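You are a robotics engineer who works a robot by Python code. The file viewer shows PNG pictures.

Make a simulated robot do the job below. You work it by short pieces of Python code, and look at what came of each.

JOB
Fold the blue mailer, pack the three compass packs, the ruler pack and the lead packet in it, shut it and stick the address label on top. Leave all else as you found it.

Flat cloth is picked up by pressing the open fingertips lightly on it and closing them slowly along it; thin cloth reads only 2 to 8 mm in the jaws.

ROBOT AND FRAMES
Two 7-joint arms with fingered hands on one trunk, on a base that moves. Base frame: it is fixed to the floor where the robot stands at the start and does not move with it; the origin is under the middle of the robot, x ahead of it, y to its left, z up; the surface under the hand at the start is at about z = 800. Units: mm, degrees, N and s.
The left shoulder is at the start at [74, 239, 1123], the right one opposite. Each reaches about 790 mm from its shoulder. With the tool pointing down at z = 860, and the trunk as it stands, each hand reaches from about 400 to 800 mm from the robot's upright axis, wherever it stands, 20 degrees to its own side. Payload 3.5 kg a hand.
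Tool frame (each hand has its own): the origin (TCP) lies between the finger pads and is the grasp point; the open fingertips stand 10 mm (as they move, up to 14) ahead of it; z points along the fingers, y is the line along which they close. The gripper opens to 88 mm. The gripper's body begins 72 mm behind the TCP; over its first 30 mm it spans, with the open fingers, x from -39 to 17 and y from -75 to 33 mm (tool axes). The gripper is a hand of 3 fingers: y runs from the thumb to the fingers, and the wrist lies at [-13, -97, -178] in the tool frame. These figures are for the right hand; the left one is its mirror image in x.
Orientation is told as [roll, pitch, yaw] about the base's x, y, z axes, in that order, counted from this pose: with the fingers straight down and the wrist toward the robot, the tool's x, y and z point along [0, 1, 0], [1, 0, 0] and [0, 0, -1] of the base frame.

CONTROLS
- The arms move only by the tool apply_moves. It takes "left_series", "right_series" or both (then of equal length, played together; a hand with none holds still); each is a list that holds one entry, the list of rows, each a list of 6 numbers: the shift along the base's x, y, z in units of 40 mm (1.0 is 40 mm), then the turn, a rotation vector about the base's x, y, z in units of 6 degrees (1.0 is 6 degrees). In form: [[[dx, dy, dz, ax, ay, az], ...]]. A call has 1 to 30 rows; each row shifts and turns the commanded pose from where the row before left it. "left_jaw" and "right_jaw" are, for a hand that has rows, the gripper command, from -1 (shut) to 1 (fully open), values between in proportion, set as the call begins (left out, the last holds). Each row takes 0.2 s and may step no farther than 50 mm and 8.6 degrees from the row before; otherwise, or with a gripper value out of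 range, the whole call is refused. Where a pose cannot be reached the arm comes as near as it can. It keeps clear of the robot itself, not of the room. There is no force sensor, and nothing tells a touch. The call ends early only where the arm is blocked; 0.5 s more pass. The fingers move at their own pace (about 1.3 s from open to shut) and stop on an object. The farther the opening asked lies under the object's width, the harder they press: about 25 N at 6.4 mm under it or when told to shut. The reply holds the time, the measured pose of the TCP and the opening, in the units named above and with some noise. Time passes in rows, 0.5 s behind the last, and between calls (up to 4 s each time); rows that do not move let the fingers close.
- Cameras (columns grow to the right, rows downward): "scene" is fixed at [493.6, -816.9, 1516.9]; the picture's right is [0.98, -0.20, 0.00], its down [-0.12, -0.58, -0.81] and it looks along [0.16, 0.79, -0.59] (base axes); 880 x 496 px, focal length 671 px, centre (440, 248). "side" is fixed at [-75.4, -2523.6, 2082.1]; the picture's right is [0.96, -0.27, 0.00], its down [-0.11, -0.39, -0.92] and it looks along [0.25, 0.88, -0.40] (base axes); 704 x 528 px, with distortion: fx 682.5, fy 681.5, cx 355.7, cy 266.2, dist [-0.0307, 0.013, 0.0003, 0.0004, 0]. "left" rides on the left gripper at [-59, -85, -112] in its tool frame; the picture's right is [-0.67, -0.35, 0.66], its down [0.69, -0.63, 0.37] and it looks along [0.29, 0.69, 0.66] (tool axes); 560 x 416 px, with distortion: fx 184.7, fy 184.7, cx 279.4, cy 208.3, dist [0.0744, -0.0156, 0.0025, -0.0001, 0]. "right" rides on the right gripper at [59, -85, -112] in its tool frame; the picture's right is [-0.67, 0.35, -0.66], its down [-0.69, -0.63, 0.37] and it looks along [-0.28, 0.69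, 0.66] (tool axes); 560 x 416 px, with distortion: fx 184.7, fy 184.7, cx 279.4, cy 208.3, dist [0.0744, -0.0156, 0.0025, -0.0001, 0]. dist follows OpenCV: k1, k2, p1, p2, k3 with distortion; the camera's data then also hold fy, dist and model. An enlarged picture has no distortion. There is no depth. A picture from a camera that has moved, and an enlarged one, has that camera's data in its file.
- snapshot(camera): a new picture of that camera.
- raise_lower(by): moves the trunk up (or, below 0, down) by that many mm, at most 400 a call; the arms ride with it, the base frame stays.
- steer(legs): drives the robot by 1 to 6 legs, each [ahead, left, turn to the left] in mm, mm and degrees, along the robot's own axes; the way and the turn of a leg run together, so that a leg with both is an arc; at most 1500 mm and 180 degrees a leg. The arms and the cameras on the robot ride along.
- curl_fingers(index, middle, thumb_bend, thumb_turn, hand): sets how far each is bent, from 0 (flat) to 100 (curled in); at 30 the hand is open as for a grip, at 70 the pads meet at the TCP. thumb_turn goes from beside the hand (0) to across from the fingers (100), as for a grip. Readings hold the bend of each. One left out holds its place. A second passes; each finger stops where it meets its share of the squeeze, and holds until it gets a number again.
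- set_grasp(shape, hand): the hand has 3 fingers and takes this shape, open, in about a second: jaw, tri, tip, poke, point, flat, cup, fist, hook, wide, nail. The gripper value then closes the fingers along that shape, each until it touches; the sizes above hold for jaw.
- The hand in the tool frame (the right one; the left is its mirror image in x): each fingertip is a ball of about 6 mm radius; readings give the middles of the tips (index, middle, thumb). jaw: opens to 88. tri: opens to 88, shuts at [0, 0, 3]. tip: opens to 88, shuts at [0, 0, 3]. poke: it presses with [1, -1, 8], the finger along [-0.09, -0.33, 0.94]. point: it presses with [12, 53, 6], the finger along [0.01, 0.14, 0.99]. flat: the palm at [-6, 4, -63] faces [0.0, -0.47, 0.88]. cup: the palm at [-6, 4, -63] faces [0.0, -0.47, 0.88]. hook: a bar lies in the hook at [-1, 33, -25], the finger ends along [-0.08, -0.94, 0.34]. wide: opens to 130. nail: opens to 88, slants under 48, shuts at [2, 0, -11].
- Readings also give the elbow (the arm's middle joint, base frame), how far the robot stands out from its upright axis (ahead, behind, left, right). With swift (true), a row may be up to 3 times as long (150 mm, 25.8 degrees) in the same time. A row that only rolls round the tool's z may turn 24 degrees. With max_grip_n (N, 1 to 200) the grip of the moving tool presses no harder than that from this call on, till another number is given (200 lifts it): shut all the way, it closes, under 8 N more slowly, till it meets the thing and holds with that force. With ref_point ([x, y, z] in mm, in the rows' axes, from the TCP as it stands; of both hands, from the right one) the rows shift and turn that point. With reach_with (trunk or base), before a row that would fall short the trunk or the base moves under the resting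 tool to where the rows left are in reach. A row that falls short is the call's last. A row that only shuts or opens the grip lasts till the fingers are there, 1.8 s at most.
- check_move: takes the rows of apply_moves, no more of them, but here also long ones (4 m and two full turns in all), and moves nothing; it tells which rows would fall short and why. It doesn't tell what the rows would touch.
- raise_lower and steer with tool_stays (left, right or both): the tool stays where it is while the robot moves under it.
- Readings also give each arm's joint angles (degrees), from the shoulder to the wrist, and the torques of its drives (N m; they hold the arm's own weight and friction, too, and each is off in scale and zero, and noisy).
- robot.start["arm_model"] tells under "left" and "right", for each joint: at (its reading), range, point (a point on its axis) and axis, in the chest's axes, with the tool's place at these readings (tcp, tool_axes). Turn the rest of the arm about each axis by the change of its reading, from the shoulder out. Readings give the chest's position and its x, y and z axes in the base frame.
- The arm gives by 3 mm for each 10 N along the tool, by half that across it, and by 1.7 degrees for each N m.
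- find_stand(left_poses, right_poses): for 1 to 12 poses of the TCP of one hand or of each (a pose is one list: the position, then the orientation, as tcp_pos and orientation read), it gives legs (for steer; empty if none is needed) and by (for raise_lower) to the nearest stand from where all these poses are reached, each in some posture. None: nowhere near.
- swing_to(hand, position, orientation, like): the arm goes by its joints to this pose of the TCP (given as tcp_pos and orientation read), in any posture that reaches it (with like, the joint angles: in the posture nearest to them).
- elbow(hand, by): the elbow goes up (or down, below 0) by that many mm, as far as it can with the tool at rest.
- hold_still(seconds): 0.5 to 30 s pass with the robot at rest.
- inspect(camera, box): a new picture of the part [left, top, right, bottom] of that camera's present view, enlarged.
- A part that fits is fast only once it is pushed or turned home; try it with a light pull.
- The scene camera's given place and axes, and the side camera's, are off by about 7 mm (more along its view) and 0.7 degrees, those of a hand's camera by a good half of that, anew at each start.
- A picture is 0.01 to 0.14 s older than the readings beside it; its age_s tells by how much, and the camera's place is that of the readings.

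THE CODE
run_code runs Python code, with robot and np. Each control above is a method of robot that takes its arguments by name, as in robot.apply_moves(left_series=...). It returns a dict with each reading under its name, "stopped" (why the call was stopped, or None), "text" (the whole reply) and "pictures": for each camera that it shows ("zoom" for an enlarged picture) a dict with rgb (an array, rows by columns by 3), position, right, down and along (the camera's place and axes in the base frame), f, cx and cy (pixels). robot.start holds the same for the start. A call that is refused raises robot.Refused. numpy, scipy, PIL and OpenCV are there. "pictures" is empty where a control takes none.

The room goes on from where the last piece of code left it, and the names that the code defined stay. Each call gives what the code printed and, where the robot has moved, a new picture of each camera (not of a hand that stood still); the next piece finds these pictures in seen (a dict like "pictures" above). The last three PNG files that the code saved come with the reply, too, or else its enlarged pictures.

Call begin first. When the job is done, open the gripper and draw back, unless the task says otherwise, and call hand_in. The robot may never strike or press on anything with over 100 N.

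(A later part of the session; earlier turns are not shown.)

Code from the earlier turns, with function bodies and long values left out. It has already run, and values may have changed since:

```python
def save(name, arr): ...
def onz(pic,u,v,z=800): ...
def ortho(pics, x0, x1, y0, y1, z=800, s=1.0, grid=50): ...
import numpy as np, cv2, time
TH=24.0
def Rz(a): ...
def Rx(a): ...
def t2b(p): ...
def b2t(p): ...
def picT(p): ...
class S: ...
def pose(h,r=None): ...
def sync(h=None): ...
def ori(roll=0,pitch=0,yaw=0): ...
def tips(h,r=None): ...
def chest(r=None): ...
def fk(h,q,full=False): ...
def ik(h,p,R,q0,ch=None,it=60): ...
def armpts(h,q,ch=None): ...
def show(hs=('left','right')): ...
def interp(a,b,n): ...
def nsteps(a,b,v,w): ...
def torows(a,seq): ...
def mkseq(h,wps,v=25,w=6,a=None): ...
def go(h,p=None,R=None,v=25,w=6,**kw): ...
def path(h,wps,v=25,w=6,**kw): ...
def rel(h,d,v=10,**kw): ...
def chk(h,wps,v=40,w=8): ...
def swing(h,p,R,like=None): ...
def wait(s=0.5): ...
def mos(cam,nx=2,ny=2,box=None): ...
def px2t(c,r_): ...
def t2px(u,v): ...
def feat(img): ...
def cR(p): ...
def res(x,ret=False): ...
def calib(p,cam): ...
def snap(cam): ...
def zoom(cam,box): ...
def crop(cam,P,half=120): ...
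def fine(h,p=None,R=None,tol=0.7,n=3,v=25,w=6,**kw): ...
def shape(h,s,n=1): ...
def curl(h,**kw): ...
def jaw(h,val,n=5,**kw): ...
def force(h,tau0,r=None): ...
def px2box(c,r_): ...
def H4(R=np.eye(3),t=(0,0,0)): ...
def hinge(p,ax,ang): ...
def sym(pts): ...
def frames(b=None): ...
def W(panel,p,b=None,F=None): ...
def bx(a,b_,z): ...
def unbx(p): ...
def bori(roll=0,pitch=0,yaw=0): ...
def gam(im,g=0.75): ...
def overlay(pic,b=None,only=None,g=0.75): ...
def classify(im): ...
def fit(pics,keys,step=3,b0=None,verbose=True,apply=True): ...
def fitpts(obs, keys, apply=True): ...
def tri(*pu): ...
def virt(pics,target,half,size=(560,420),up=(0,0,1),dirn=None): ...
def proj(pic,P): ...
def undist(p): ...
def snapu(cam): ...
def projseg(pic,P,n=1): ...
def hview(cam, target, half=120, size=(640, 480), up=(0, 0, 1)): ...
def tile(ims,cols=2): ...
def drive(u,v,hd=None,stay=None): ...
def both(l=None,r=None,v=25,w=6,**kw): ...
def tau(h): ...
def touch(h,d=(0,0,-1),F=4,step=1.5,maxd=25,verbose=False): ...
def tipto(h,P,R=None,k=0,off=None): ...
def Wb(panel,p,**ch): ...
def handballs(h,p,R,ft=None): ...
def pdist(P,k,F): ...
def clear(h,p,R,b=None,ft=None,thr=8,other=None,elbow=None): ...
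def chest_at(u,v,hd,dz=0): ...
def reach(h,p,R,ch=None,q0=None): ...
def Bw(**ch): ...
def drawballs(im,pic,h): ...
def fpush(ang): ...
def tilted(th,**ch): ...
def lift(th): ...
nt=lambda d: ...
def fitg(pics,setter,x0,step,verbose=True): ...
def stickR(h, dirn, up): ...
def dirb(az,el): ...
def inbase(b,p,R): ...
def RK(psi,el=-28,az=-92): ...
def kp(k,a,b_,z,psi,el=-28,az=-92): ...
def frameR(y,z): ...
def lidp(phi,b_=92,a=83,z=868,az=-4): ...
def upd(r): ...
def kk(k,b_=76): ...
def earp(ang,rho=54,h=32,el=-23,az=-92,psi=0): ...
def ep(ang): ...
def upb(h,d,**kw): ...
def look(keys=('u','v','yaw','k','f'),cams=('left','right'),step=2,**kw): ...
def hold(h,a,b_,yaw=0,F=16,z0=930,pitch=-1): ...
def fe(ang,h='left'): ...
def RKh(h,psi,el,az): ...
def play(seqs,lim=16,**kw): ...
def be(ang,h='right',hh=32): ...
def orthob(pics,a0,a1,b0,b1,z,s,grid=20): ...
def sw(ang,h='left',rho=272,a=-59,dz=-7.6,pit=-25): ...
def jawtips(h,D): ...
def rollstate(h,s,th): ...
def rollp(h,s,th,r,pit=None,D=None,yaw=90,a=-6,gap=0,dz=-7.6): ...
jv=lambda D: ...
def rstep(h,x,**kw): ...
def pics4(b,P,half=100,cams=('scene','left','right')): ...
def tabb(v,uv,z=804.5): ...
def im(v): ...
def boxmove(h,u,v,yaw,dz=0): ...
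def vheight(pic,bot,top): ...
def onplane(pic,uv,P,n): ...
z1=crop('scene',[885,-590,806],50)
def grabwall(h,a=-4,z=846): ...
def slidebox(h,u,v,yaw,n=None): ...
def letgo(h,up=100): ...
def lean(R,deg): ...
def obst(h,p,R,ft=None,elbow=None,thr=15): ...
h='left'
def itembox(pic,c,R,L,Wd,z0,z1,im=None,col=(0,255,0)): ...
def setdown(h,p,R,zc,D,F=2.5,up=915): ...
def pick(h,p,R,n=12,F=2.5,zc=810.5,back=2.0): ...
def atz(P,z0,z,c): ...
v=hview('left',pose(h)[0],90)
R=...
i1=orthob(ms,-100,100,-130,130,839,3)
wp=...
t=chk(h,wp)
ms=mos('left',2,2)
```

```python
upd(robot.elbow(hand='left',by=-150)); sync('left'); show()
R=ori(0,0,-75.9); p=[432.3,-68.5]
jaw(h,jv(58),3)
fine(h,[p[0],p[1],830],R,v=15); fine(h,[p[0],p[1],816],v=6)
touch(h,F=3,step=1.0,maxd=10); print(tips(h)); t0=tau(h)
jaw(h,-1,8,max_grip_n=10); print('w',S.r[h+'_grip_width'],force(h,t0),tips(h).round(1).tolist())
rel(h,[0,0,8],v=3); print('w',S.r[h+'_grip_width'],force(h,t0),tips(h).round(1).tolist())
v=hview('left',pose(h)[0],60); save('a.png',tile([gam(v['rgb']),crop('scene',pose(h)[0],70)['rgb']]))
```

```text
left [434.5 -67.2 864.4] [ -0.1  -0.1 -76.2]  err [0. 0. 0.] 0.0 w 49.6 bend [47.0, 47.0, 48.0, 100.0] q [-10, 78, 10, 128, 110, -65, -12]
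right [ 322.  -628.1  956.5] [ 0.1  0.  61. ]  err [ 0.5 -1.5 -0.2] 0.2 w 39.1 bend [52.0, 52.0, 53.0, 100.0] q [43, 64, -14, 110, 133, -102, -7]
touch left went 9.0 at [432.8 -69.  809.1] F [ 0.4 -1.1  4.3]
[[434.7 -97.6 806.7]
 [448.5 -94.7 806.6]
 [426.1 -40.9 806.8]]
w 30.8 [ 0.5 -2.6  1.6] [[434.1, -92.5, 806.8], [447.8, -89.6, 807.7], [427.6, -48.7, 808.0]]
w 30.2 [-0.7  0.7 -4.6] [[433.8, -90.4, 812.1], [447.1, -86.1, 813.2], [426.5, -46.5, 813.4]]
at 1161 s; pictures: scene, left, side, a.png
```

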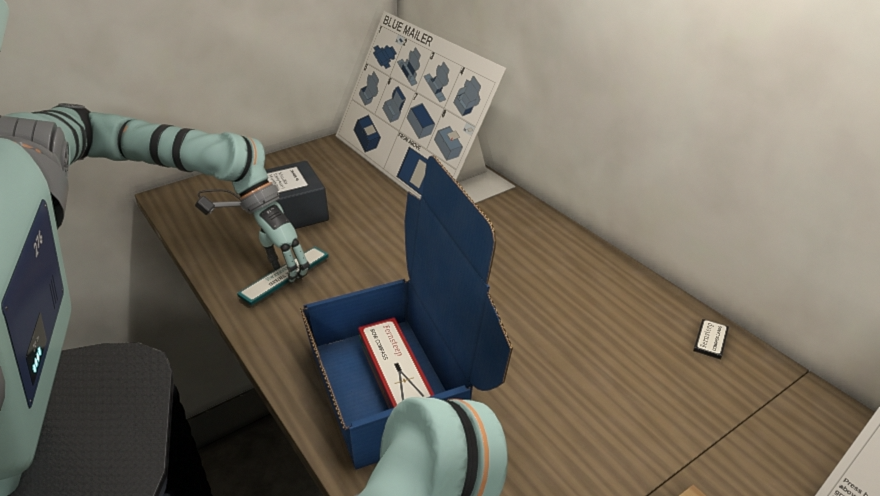

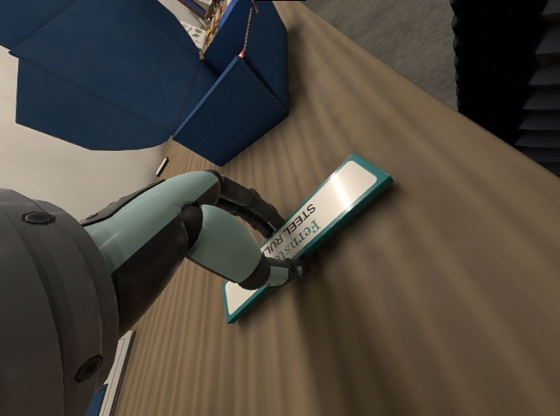

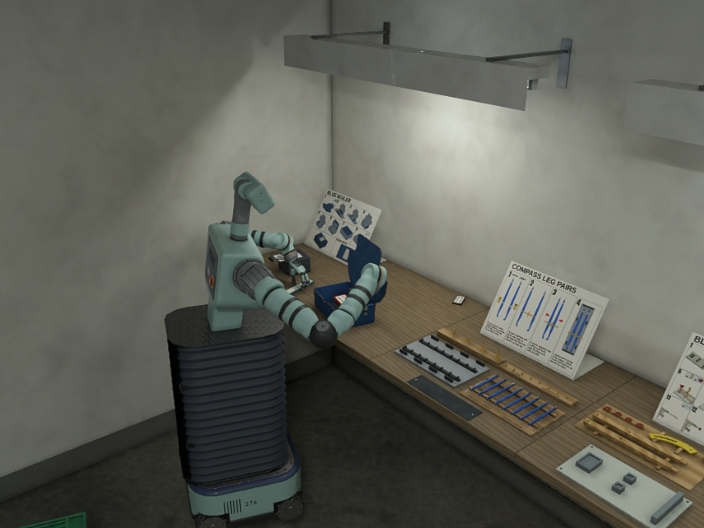

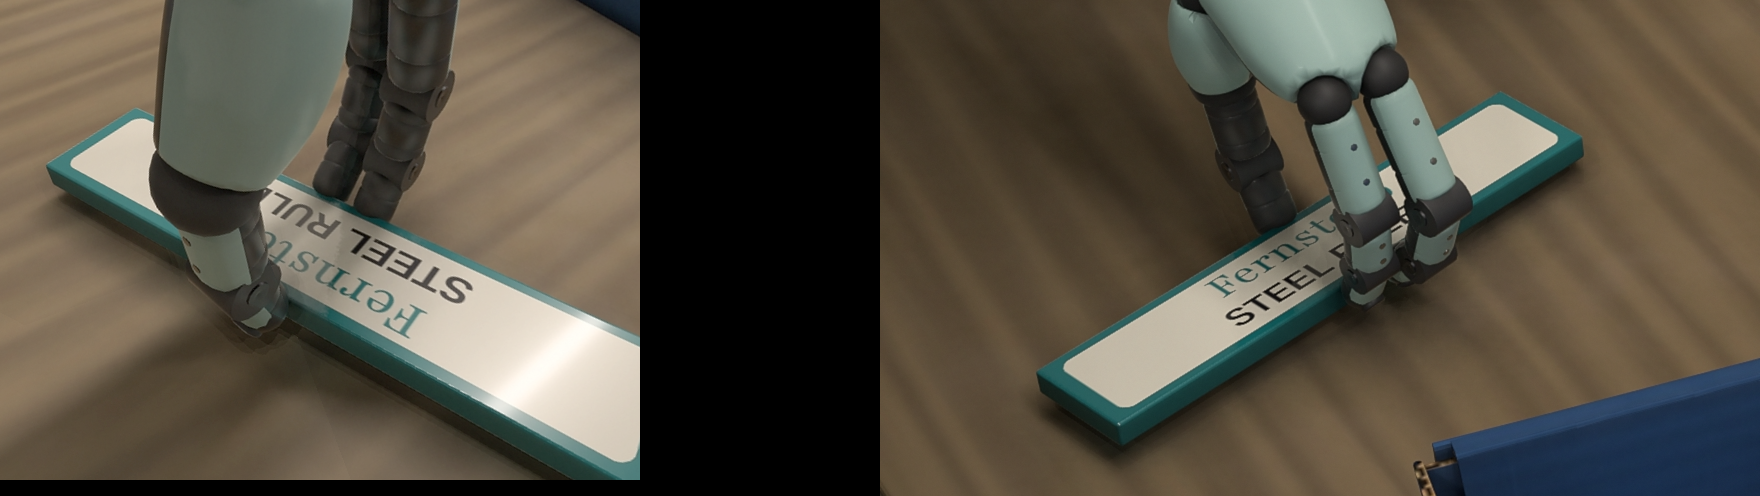

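```python
rel(h,[0,0,7],v=3); va=hview('left',pose(h)[0],40); w0=S.r['left_grip_width']; wait(3); vb=hview('left',pose(h)[0],40); print(w0,S.r['left_grip_width'])
save('a.png',tile([gam(va['rgb']),gam(vb['rgb'])]))
wp=[(np.array([432,-70,912.]),None),(np.array([440,-130,915.]),ori(0,0,-65)),(bx(-15,130,915),bori(0,0,-25)),(bx(15,0,915),bori())]
print(chk(h,wp)[:200])
```

```text
30.2 30.2
every row is in reach
left fingertips at the last pose, as now bent (base frame): [[586.0, -156.0, 908.0], [585.0, -142.0, 910.0], [543.0, -159.0, 910.0]]
at 1164 s; pictures: scene, left, side, a.png
```

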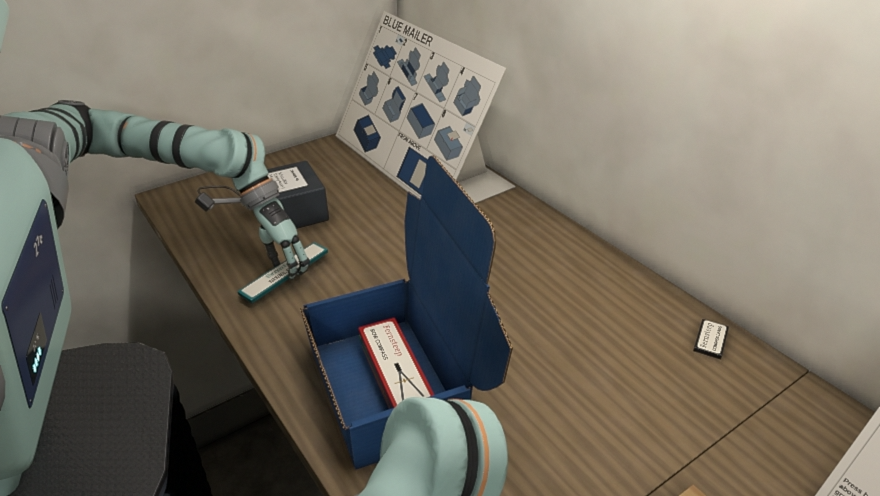

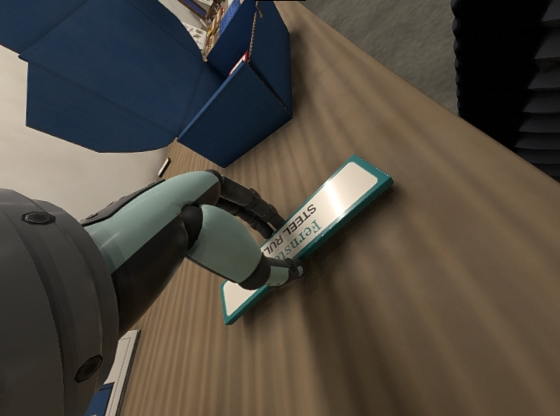

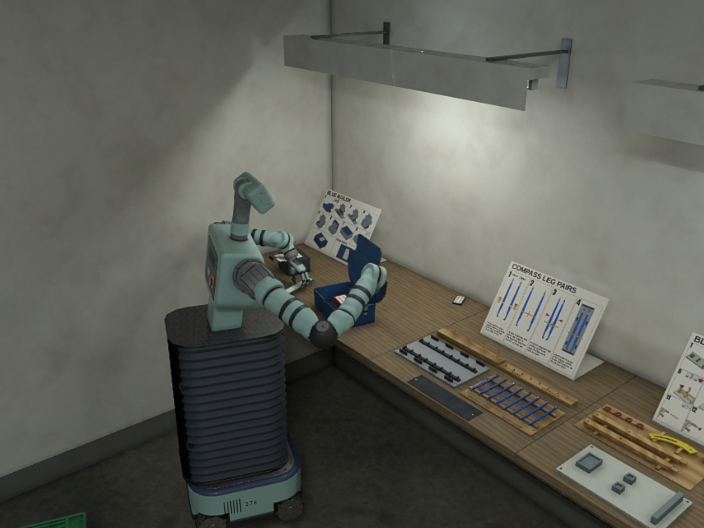

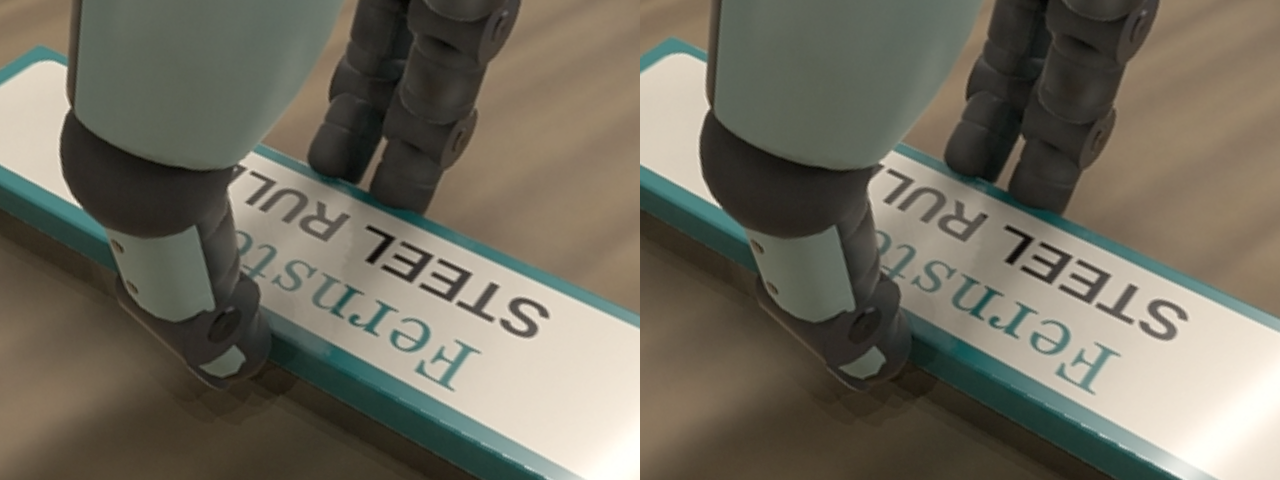

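```python
path(h,wp,v=14,w=4); show()
ms=mos('left',2,2); p,R=pose(h); print(unbx(p))
save('a.png',tile([orthob(ms,-100,100,-130,130,839,3),orthob(ms,-100,100,-130,130,p[2]-3.5,3)]))
save('b.png',crop('scene',p,90)['rgb'])
```

```text
left [ 454.4 -373.9  912.4] [  0.3   0.4 -14.8]  err [ 0.8  1.1 -2.6] 0.6 w 30.2 bend [58.0, 58.0, 55.0, 100.0] q [73, 36, -59, 117, 86, -132, 136]
right [ 322.1 -629.   955.6] [ 0.1 -0.1 61. ]  err [ 0.6 -2.5 -1.1] 0.2 w 39.1 bend [52.0, 52.0, 53.0, 100.0] q [43, 64, -14, 110, 133, -102, -7]
[ 15.5   1.3 912.4]
at 1172 s; pictures: scene, left, side, a.png, b.png
```

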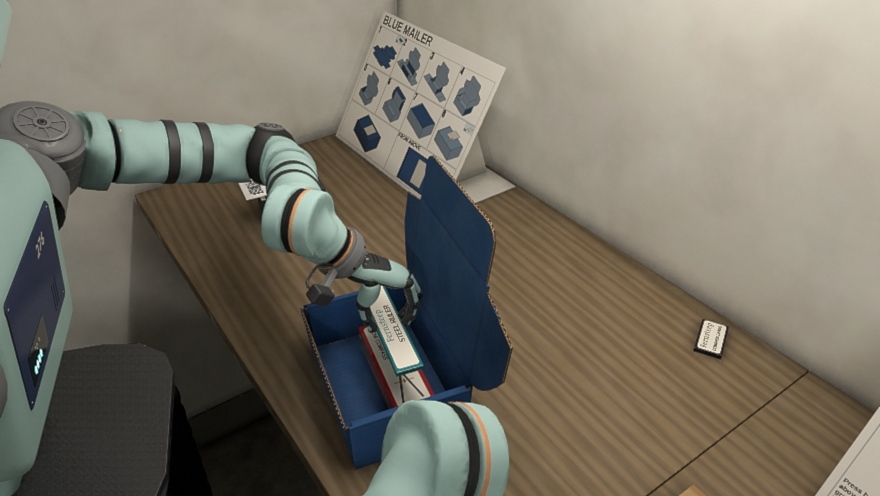

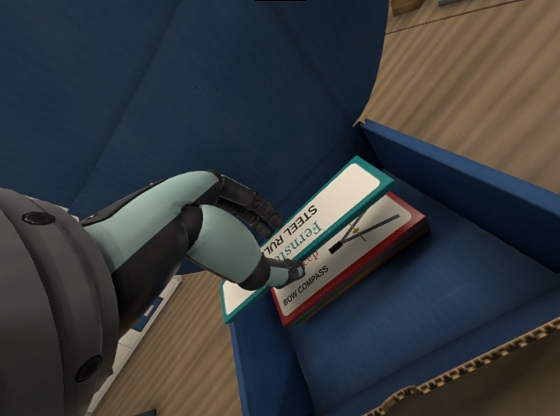

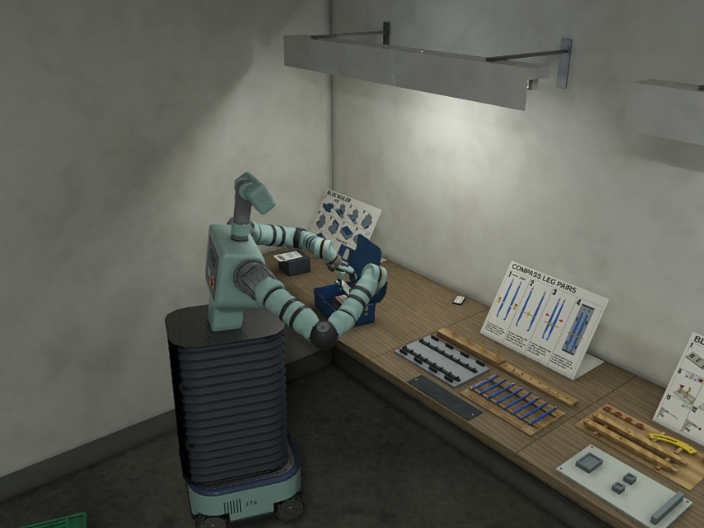

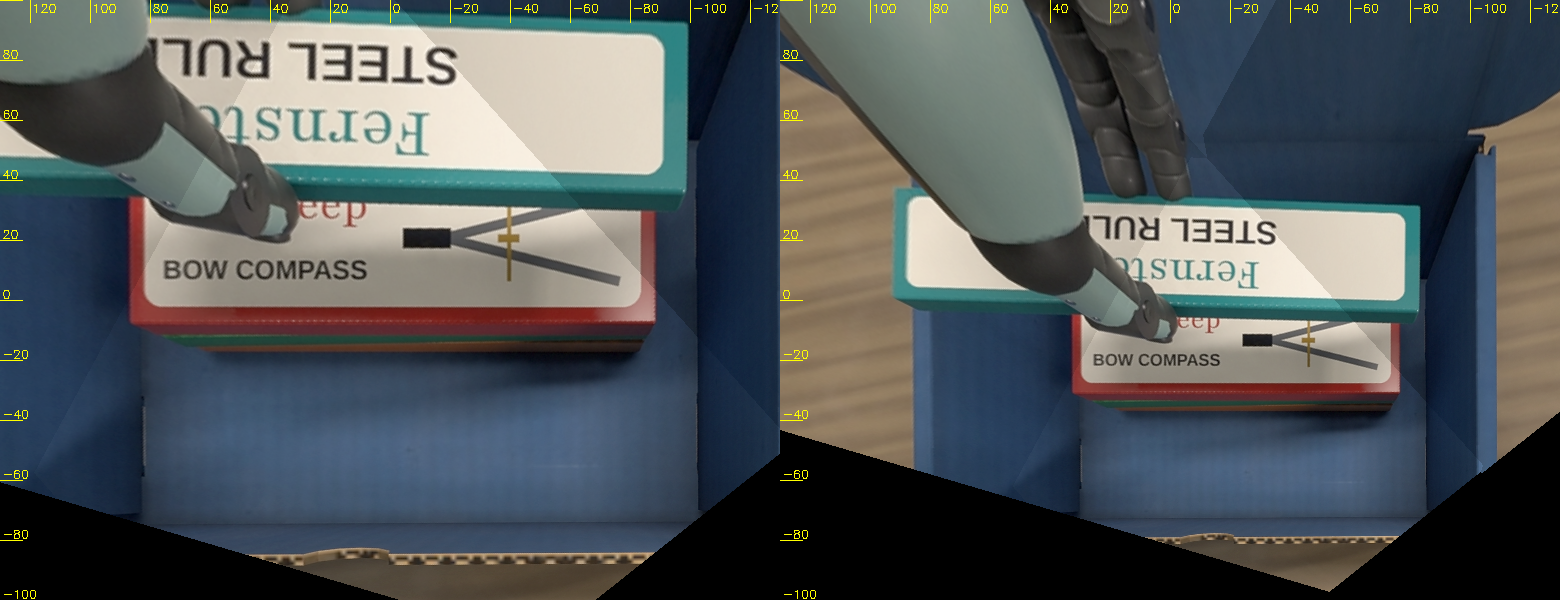

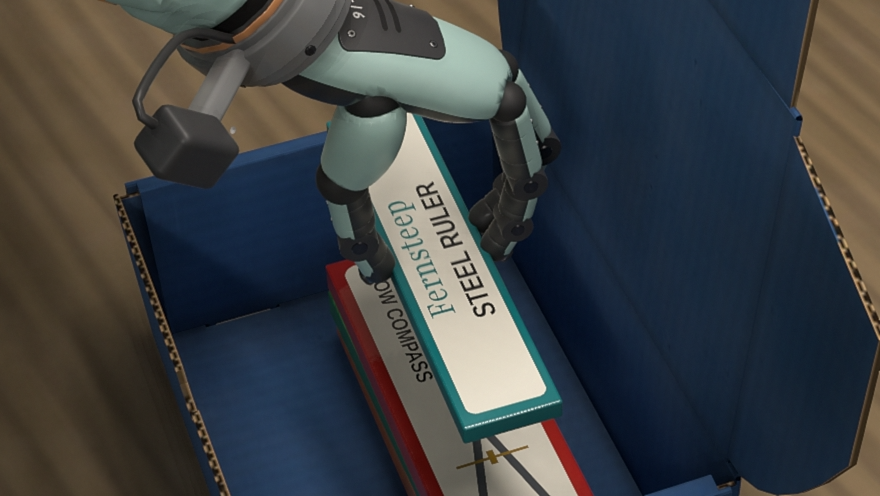

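```python
setdown(h,bx(20,-3,0),bori(0,0,1.8),849.5,56,up=920)
ms=mos('left',2,2); save('a.png',orthob(ms,-100,100,-130,130,845,3))
path(h,[(bx(-10,0,925),None),(bx(-30,130,930),bori(0,0,-25)),(np.array([400,-110,950.]),ori(0,-5,-60))])
z1=crop('scene',[885,-590,806],50)
print([onz(z1,*x,808).round(1) for x in [(368,121),(567,177),(514,394),(308,330)]],vheight(z1,(508,424),(514,394)))
save('b.png',z1['rgb']); show()
```

```text
touch left went 4.8 at [ 457.  -378.8  853.2] F [ 0.7 -0.5  4.8]
[array([ 48.,  -6., 848.]), array([ 48.,   9., 847.]), array([-10.,  -3., 849.])]
REPLY: ['left hand out of reach, approached as far as the arm can: row 10 (row 10: joint 4 at its end (1 is at the shoulder); short by 7.0 mm and 1.0 degrees)', ]
OFF left [ 29.  -88.1 -19.1]
near limit left [  30.   58.  -12.  144.   89. -109.   73.]
Traceback (most recent call last):
  File "code132", line 3, in <module>
    path(h,[(bx(-10,0,925),None),(bx(-30,130,930),bori(0,0,-25)),(np.array([400,-110,950.]),ori(0,-5,-60))])
    ~~~~^^^^^^^^^^^^^^^^^^^^^^^^^^^^^^^^^^^^^^^^^^^^^^^^^^^^^^^^^^^^^^^^^^^^^^^^^^^^^^^^^^^^^^^^^^^^^^^^^^^^
  File "code71", line 8, in play
    with contextlib.redirect_stdout(buf): r=_play(seqs,lim,**kw)
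                                            ~~~~~^^^^^^^^^^^^^^^
  File "code68", line 20, in play
    raise RuntimeError('stopped or fell short')
RuntimeError: stopped or fell short
at 1186 s; pictures: scene, left, side, a.png
```

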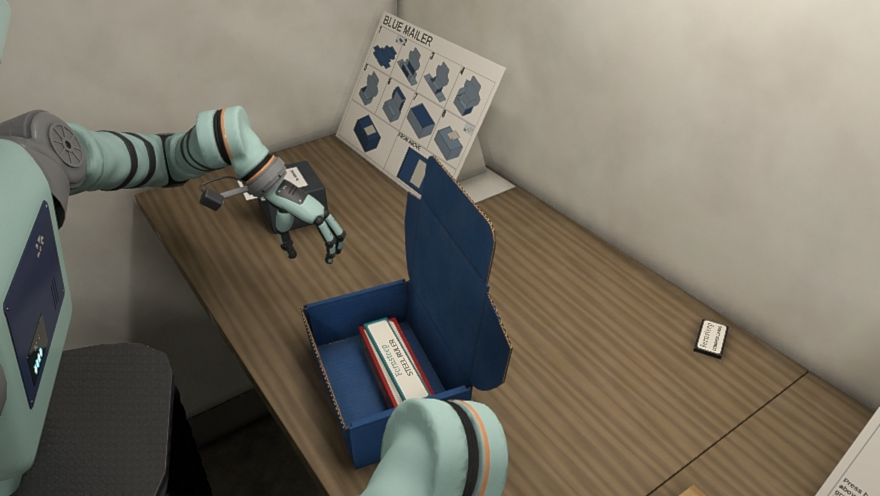

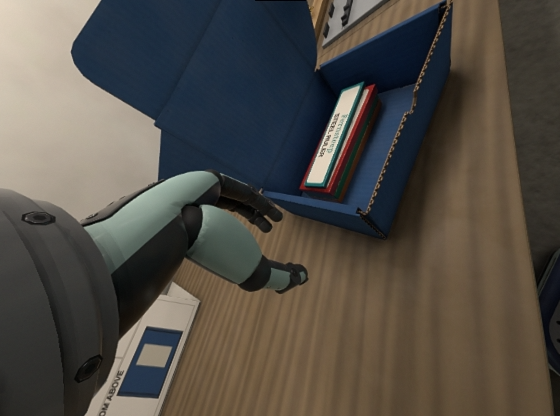

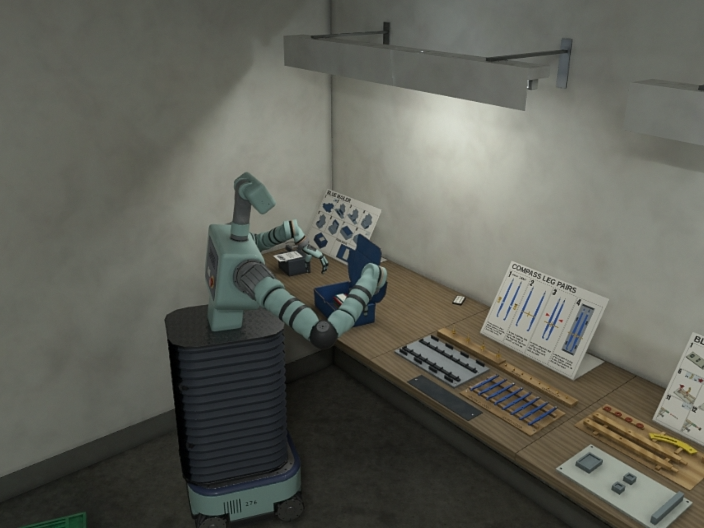

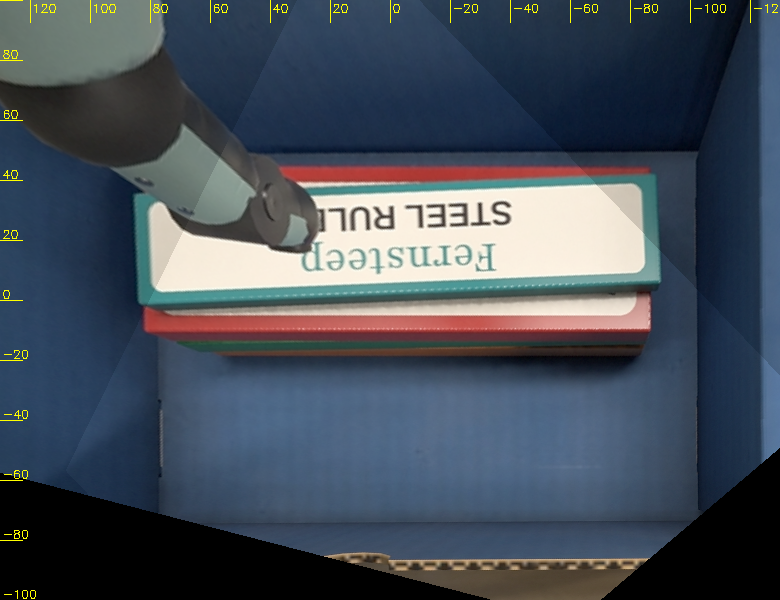

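```python
sync(); show()
z1=crop('scene',[885,-590,806],50)
C=np.array([onz(z1,*x,808) for x in [(368,121),(567,177),(514,394),(308,330)]]); print(C.round(1),vheight(z1,(508,424),(514,394)),C.mean(0))
d=(C[0]+C[1]-C[2]-C[3])/2; print('long axis',np.degrees(np.arctan2(d[1],d[0])),np.linalg.norm(d),np.linalg.norm(C[0]-C[1]))
cl=C.mean(0); la=np.degrees(np.arctan2(d[1],d[0]))
for st in [(10,-600,35),(10,-560,45),(20,-520,50),(0,-500,60)]:
    ch=chest_at(*st); print(st)
    for yw in [la,la-90,la+90]:
        R=ori(0,0,yw); p=np.array([cl[0],cl[1],810]); q=reach('right',p,R,ch,q0=[45,55,-30,60,90,-90,30]); print('  ',round(yw),q[:2],q[2].round(0),nt(clear('right',p,R,thr=30,elbow=q[2])),obst('right',p,R,elbow=q[2],thr=25))
```

```text
left [ 429.  -198.1  930.9] [ -0.3  -1.2 -45.3]  err [0. 0. 0.] 0.0 w 44.7 bend [49.0, 50.0, 51.0, 100.0] q [30, 58, -12, 144, 89, -109, 73]
right [ 323.2 -627.7  955.7] [ 0.1  0.  61. ]  err [0. 0. 0.] 0.0 w 39.1 bend [52.0, 52.0, 53.0, 100.0] q [43, 64, -14, 110, 133, -102, -7]
[[ 903.9 -557.5  808. ]
 [ 921.9 -592.4  808. ]
 [ 860.2 -623.2  808. ]
 [ 842.9 -588.2  808. ]] (array([ 860.5, -623.8,  800. ]), np.float64(807.9318389800354)) [ 882.2 -590.3  808. ]
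long axis 26.573602825367196 68.59455441739826 39.282160740187905
(10, -600, 35)
   27 ([75, 39, -34, 4, 84, -48, -9], 26.0) [ 501. -677. 1062.] {'idx-table': 9, 'mid-table': 10, 'thb-table': 12} {'idx-wall': 19, 'mid-wall': 4, 'midT-wall': 25}
   -63 ([83, 32, -49, 4, 50, -84, 120], 75.5) [ 487. -624. 1079.] {'idx-table': 9, 'mid-table': 10, 'thb-table': 12} {'cam-wall': 20}
   117 ([67, 45, -2, 22, 96, -107, -72], 121.1) [ 505. -731. 1048.] {'idx-table': 9, 'mid-table': 10, 'thb-table': 12} {'palm-wall': 4, 'ring-wall': -14, 'wrist-wall': -59, 'arm-wall': -49}
(10, -560, 45)
   27 ([52, 59, -16, 29, 82, -56, 0], 0.1) [ 522. -698. 1031.] {'idx-table': 9, 'mid-table': 10, 'thb-table': 12} {'idx-wall': 19, 'mid-wall': 4, 'midT-wall': 25}
   -63 ([66, 51, -39, 24, 57, -95, 124], 31.2) [ 525. -624. 1050.] {'idx-table': 9, 'mid-table': 10, 'thb-table': 12} {'cam-wall': 20}
   117 ([66, 58, 9, 4, 92, -110, -84], 104.2) [ 536. -668. 1086.] {'idx-table': 9, 'mid-table': 10, 'thb-table': 12} {'palm-wall': 4, 'ring-wall': -14, 'wrist-wall': -59, 'arm-wall': -49}
(20, -520, 50)
   27 ([30, 70, -9, 44, 90, -55, 4], 0.0) [ 524. -711. 1028.] {'idx-table': 9, 'mid-table': 10, 'thb-table': 12} {'idx-wall': 19, 'mid-wall': 4, 'midT-wall': 25}
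   -63 ([61, 57, -33, 17, 57, -91, 117], 7.3) [ 546. -574. 1051.] {'arm-dR': 25, 'idx-table': 9, 'mid-table': 10, 'thb-table': 12} {'cam-wall': 20}
   117 ([46, 64, 22, 19, 101, -122, -75], 93.0) [ 544. -658. 1049.] {'idx-table': 9, 'mid-table': 10, 'thb-table': 12} {'palm-wall': 4, 'ring-wall': -14, 'wrist-wall': -59, 'arm-wall': -49}
(0, -500, 60)
   27 ([14, 75, 3, 33, 105, -54, -11], 0.1) [ 519. -658. 1041.] {'idx-table': 9, 'mid-table': 10, 'thb-table': 12} {'idx-wall': 19, 'mid-wall': 4, 'midT-wall': 25}
   -63 ([47, 68, -24, 17, 61, -86, 111], 7.4) [ 540. -545. 1050.] {'arm-lid': 9, 'arm-tuck': 6, 'arm-dR': 9, 'idx-table': 9, 'mid-table': 10, 'thb-table': 12} {'cam-wall': 20}
   117 ([36, 76, 23, 4, 114, -125, -83], 115.2) [ 541. -605. 1080.] {'idx-table': 9, 'mid-table': 10, 'thb-table': 12} {'palm-wall': 4, 'ring-wall': -14, 'wrist-wall': -59, 'arm-wall': -49}
at 1186 s; pictures: 1633_zoom.png
```

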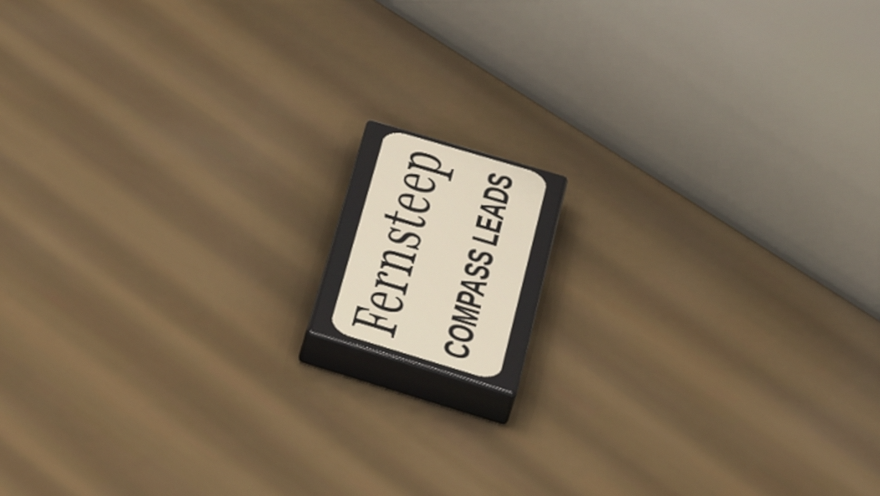

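```python
print('wall',onz(z1,375,0,800),onz(z1,879,320,800))
def ride(h,st):
    x,y,hh=S.r['robot x, y, heading']; o=b2t([x,y,0]); Rr=Rz(st[2]-(hh-TH)); p,R=pose(h)
    return Rr@(p-o)+np.array([st[0],st[1],0]),Rr@R
for st in [(-100,-330,-10),(-110,-430,10),(-110,-520,30),(-100,-550,46),(-10,-545,46)]:
    for hh in ('left','right'):
        p,R=ride(hh,st); print(st,hh,p.round(0),clear(hh,p,R,thr=40),obst(hh,p,R,thr=40))
```

```text
wall [ 946.4 -530.2  800. ] [ 944.2 -650.8  800. ]
(-100, -330, -10) left [ 324. -200.  931.] {} {}
(-100, -330, -10) right [ 305. -642.  956.] {} {}
(-110, -430, 10) left [ 244. -163.  931.] {} {}
(-110, -430, 10) right [ 377. -585.  956.] {} {}
(-110, -520, 30) left [ 132. -148.  931.] {} {}
(-110, -520, 30) right [ 401. -499.  956.] {} {}
(-100, -550, 46) left [  30. -126.  931.] {} {}
(-100, -550, 46) right [ 385. -389.  956.] {'wrist-tuck': 11} {}
(-10, -545, 46) left [ 120. -121.  931.] {} {}
(-10, -545, 46) right [ 475. -384.  956.] {'thb-lid': 11, 'thbT-lid': 22, 'palm-lid': 13, 'ring-lid': 12, 'cam-lid': 27, 'thb-tuck': 22, 'palm-tuck': -5, 'ring-tuck': -15, 'wrist-tuck': -25, 'cam-tuck': 2, 'cam-dR': 33} {}
at 1186 s; pictures: none, as the robot has not moved
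```

```python
h='right'
drive(-90,-400,-8); show()
tg=(np.array([520,-715,935.]),ori(0,-5,40)); print(chk(h,[tg])[:100], clear(h,*tg,thr=40),obst(h,*tg,thr=40))
go(h,*tg)
drive(-70,-520,18,stay='right'); show()
tg=(np.array([640,-700,920.]),ori(0,-5,30)); print(chk(h,[tg])[:100], clear(h,*tg,thr=40),obst(h,*tg,thr=40))
go(h,*tg)
drive(-30,-550,44,stay='right'); show()
```

```text
robot [ -71.9 -411.8] -7.7
left [ 348.1 -267.4  933. ] [  0.   -1.  -32.1]  err [0. 0. 0.] 0.0 w 44.7 bend [49.0, 50.0, 51.0, 100.0] q [30, 58, -12, 144, 89, -110, 73]
right [ 343.4 -709.3  956.5] [ 0.1 -0.1 74.5]  err [0. 0. 0.] 0.0 w 39.1 bend [52.0, 52.0, 53.0, 100.0] q [43, 64, -14, 110, 133, -102, -7]
every row is in reach
right fingertips at the last pose, as now bent (base frame): [[773.0, -414.0,  {} {}
robot [ -45.3 -514.7] 18.2
left [ 268.8 -204.1  931.6] [-0.1 -1.1 -6. ]  err [0. 0. 0.] 0.0 w 44.7 bend [49.0, 50.0, 51.0, 100.0] q [30, 57, -12, 144, 88, -109, 73]
right [ 522.  -713.2  933.4] [-0.1 -5.  40.5]  err [0. 0. 0.] 0.0 w 39.1 bend [52.0, 52.0, 53.0, 100.0] q [13, 72, 6, 117, 94, -76, 28]
every row is in reach
right fingertips at the last pose, as now bent (base frame): [[880.0, -355.0,  {} {}
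robot [ -19.  -549.2] 43.8
left [ 126.4 -131.6  931.8] [-0.1 -1.1 19.2]  err [0. 0. 0.] 0.0 w 44.7 bend [49.0, 50.0, 51.0, 100.0] q [30, 58, -12, 144, 89, -110, 73]
right [ 637.  -706.5  919.3] [ 0.3 -4.9 29.7]  err [0. 0. 0.] 0.0 w 39.1 bend [52.0, 52.0, 53.0, 100.0] q [-25, 65, 43, 112, 87, -73, 34]
at 1199 s; pictures: scene, right, left, side
```

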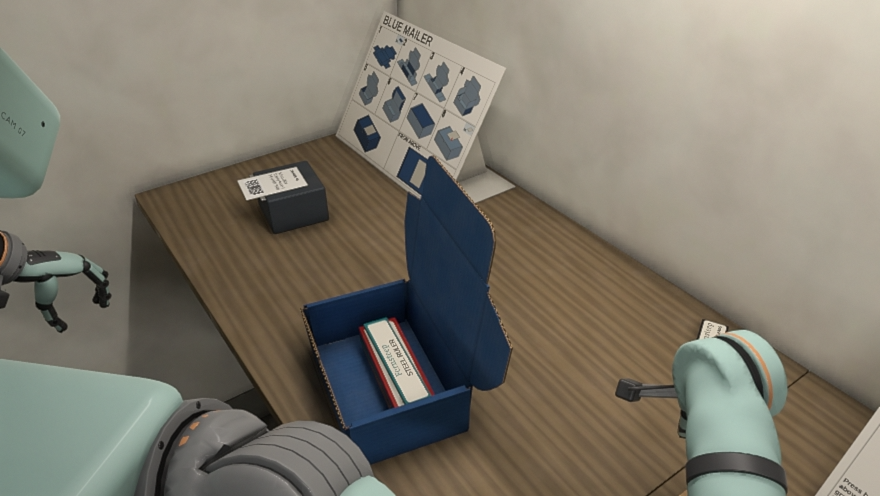

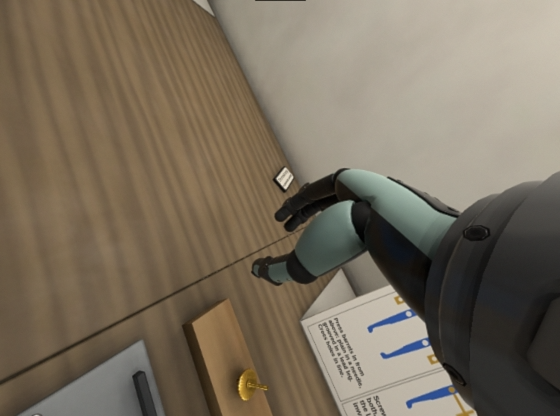

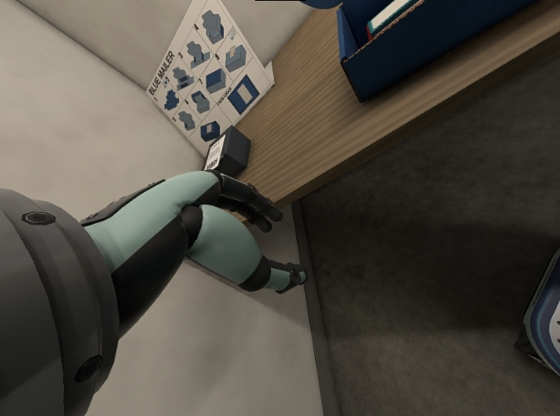

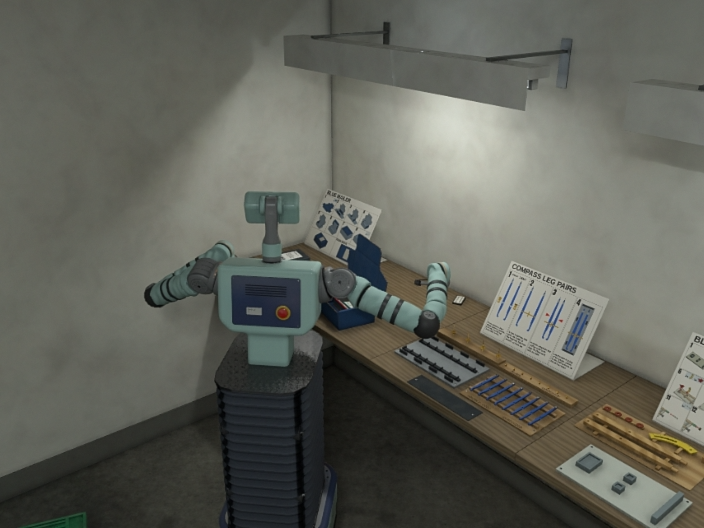

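```python
Rl=ori(0,0,26.6)
print(chk(h,[(np.array([870,-596,860.]),Rl),(np.array([882,-590,810.]),Rl)])[:700])
print(S.r['stands out'],S.r['trunk travel left (down, up)'])
sd=crop('side',[150,-550,800],350); save('a.png',sd['rgb'])
```

```text
right hand would fall short: row 1, 2 (row 1: the arm is stretched; short by 6.0 mm and 0.0 degrees; the last pose is in reach with the trunk moved by -50.0 mm; with reach_with the robot looks for a place from which the rows are in reach)
right fingertips at the last pose, as now bent (base frame): [[1058.0, -156.0, 807.0], [1069.0, -165.0, 807.0], [1029.0, -199.0, 807.0]]
[452.0, 265.0, 549.0, 608.0] [-201.0, 253.0]
at 1199 s; pictures: scene, side, a.png
```

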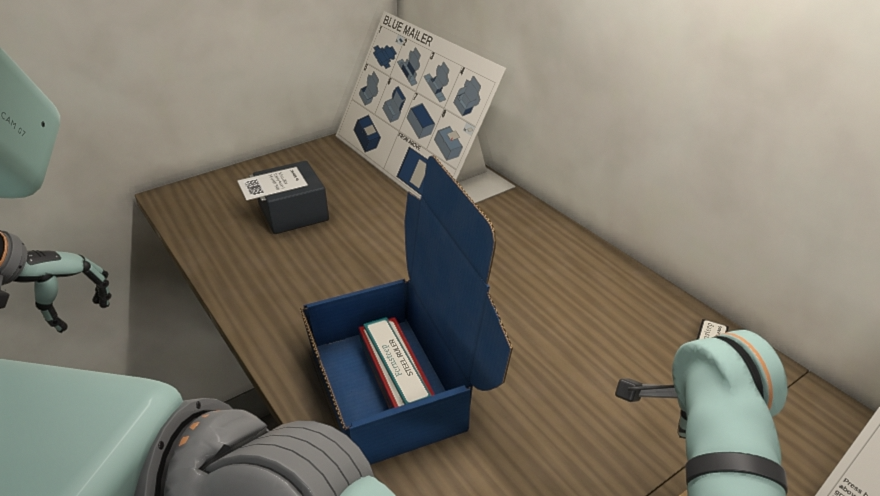

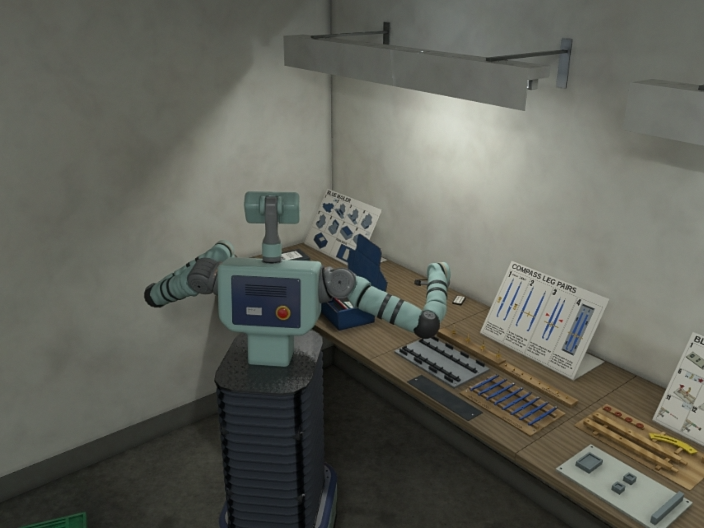

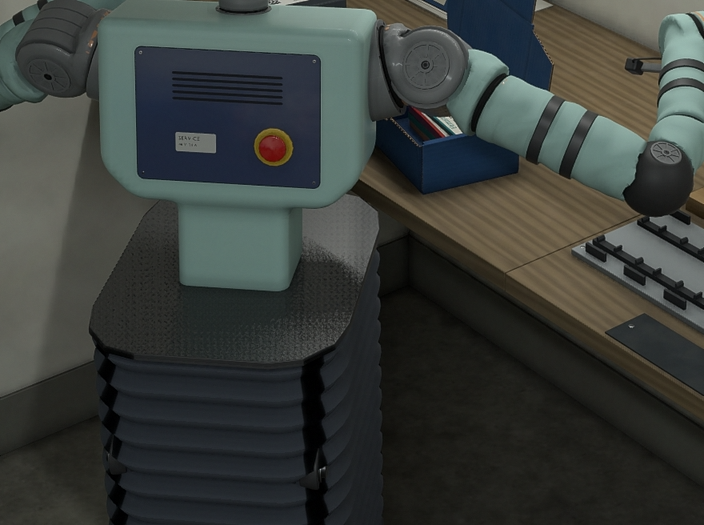

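```python
upd(robot.raise_lower(by=-60,tool_stays='right')); sync(); show(); print(chest())
jaw(h,jv(94),4)
wp=[(np.array([780,-640,880.]),Rl),(np.array([868,-597,850.]),Rl)]
t=chk(h,wp+[(np.array([882,-590,810.]),Rl)]); print(t[:300])
if t.startswith('every'):
    path(h,wp,v=20); show()
    ms=mos('right',2,2); save('a.png',gam(ortho(ms,800,970,-680,-500,z=808,s=4,grid=20)))
```

```text
left [ 133.2 -126.3  838.3] [-2.   3.  18.9]  err [0. 0. 0.] 0.0 w 44.7 bend [49.0, 50.0, 51.0, 100.0] q [27, 33, 0, 144, 98, -141, 75]
right [ 638.5 -707.3  919.1] [ 0.3 -4.9 29.7]  err [0. 0. 0.] 0.0 w 39.1 bend [52.0, 52.0, 53.0, 100.0] q [-31, 67, 60, 115, 99, -80, 36]
(array([  16.1, -515.1, 1058.1]), array([[ 0.7, -0.7,  0.2],
       [ 0.7,  0.7,  0.2],
       [-0.3,  0. ,  1. ]]))
every row is in reach
right fingertips at the last pose, as now bent (base frame): [[1070.0, -139.0, 808.0], [1081.0, -148.0, 807.0], [1014.0, -215.0, 808.0]]
left [ 132.8 -126.6  837.5] [-2.   3.1 19.1]  err [-0.3 -0.3 -0.8] 0.2 w 44.7 bend [49.0, 50.0, 51.0, 100.0] q [27, 33, 0, 144, 98, -141, 75]
right [ 864.6 -596.5  851.8] [ 0.1  0.1 26.5]  err [-3.4  0.5  1.8] 0.2 w 79.4 bend [32.0, 33.0, 36.0, 98.0] q [54, 73, -16, 46, 91, -71, 13]
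at 1207 s; pictures: scene, right, left, side, a.png
```

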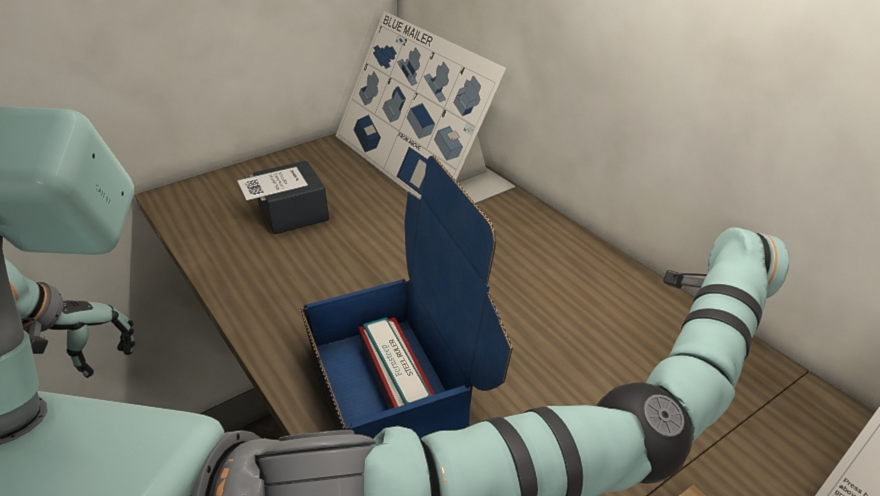

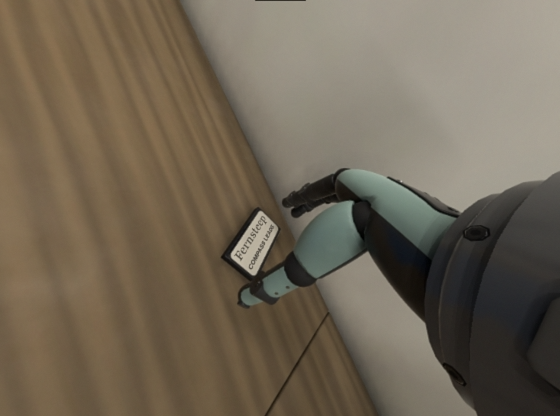

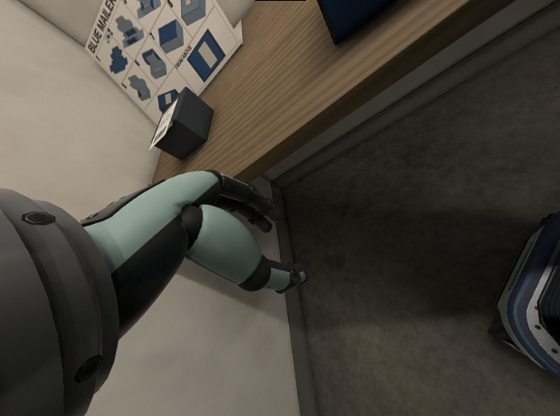

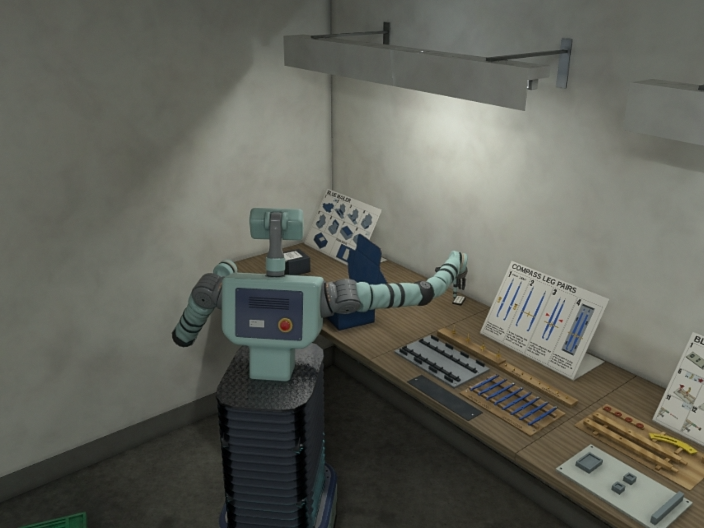

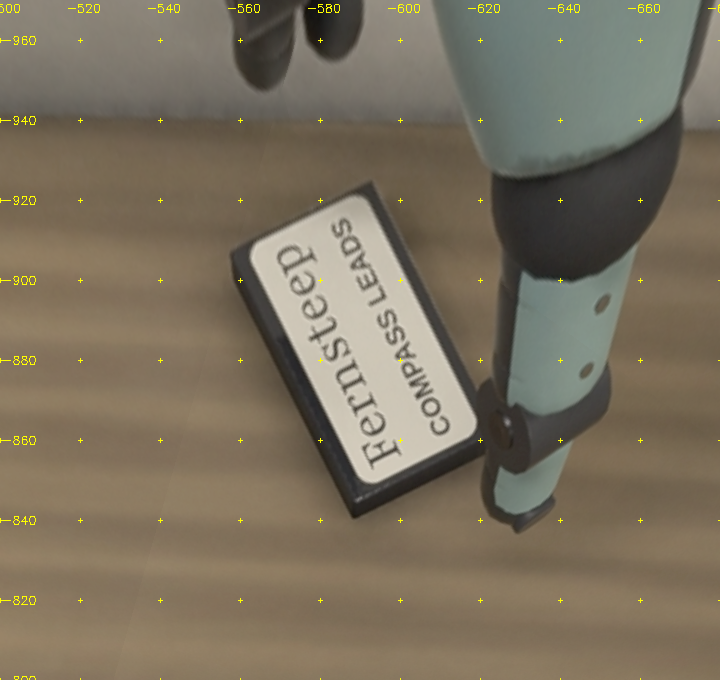

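```python
print(S.r['right_fingertips'])
p=[882.5,-588.6]
fine(h,[p[0],p[1],832],Rl,v=10); t0=tau(h); fine(h,[p[0],p[1],817],v=5); print(force(h,t0))
touch(h,F=3,step=1.1,maxd=11); print(tips(h)); rel(h,[0,0,1]); t0=tau(h)
jaw(h,-1,8,max_grip_n=10); print('w',S.r[h+'_grip_width'],force(h,t0),tips(h).round(1).tolist())
rel(h,[-4,-2,12],v=3); print('w',S.r[h+'_grip_width'],force(h,t0),tips(h).round(1).tolist())
v=hview('right',pose(h)[0],60); save('a.png',gam(v['rgb']))
```

```text
[[5.7, 47.2, 3.0], [-8.7, 47.2, 4.2], [1.0, -47.3, 2.3]]
[ 0.1 -0.4  0.4]
touch right went 8.8 at [ 882.8 -591.1  808.7] F [-0.3 -1.2  3.5]
[[ 922.5 -564.9  806. ]
 [ 928.3 -577.8  805.9]
 [ 840.1 -611.3  806.1]]
w 67.2 [-0.7  0.4  2. ] [[915.0, -568.4, 805.8], [921.6, -580.2, 807.0], [848.6, -607.7, 806.6]]
w 67.1 [-1.   0.  -1.2] [[910.3, -568.7, 817.9], [916.8, -580.4, 819.1], [843.8, -607.9, 818.7]]
at 1221 s; pictures: scene, right, side, a.png
```

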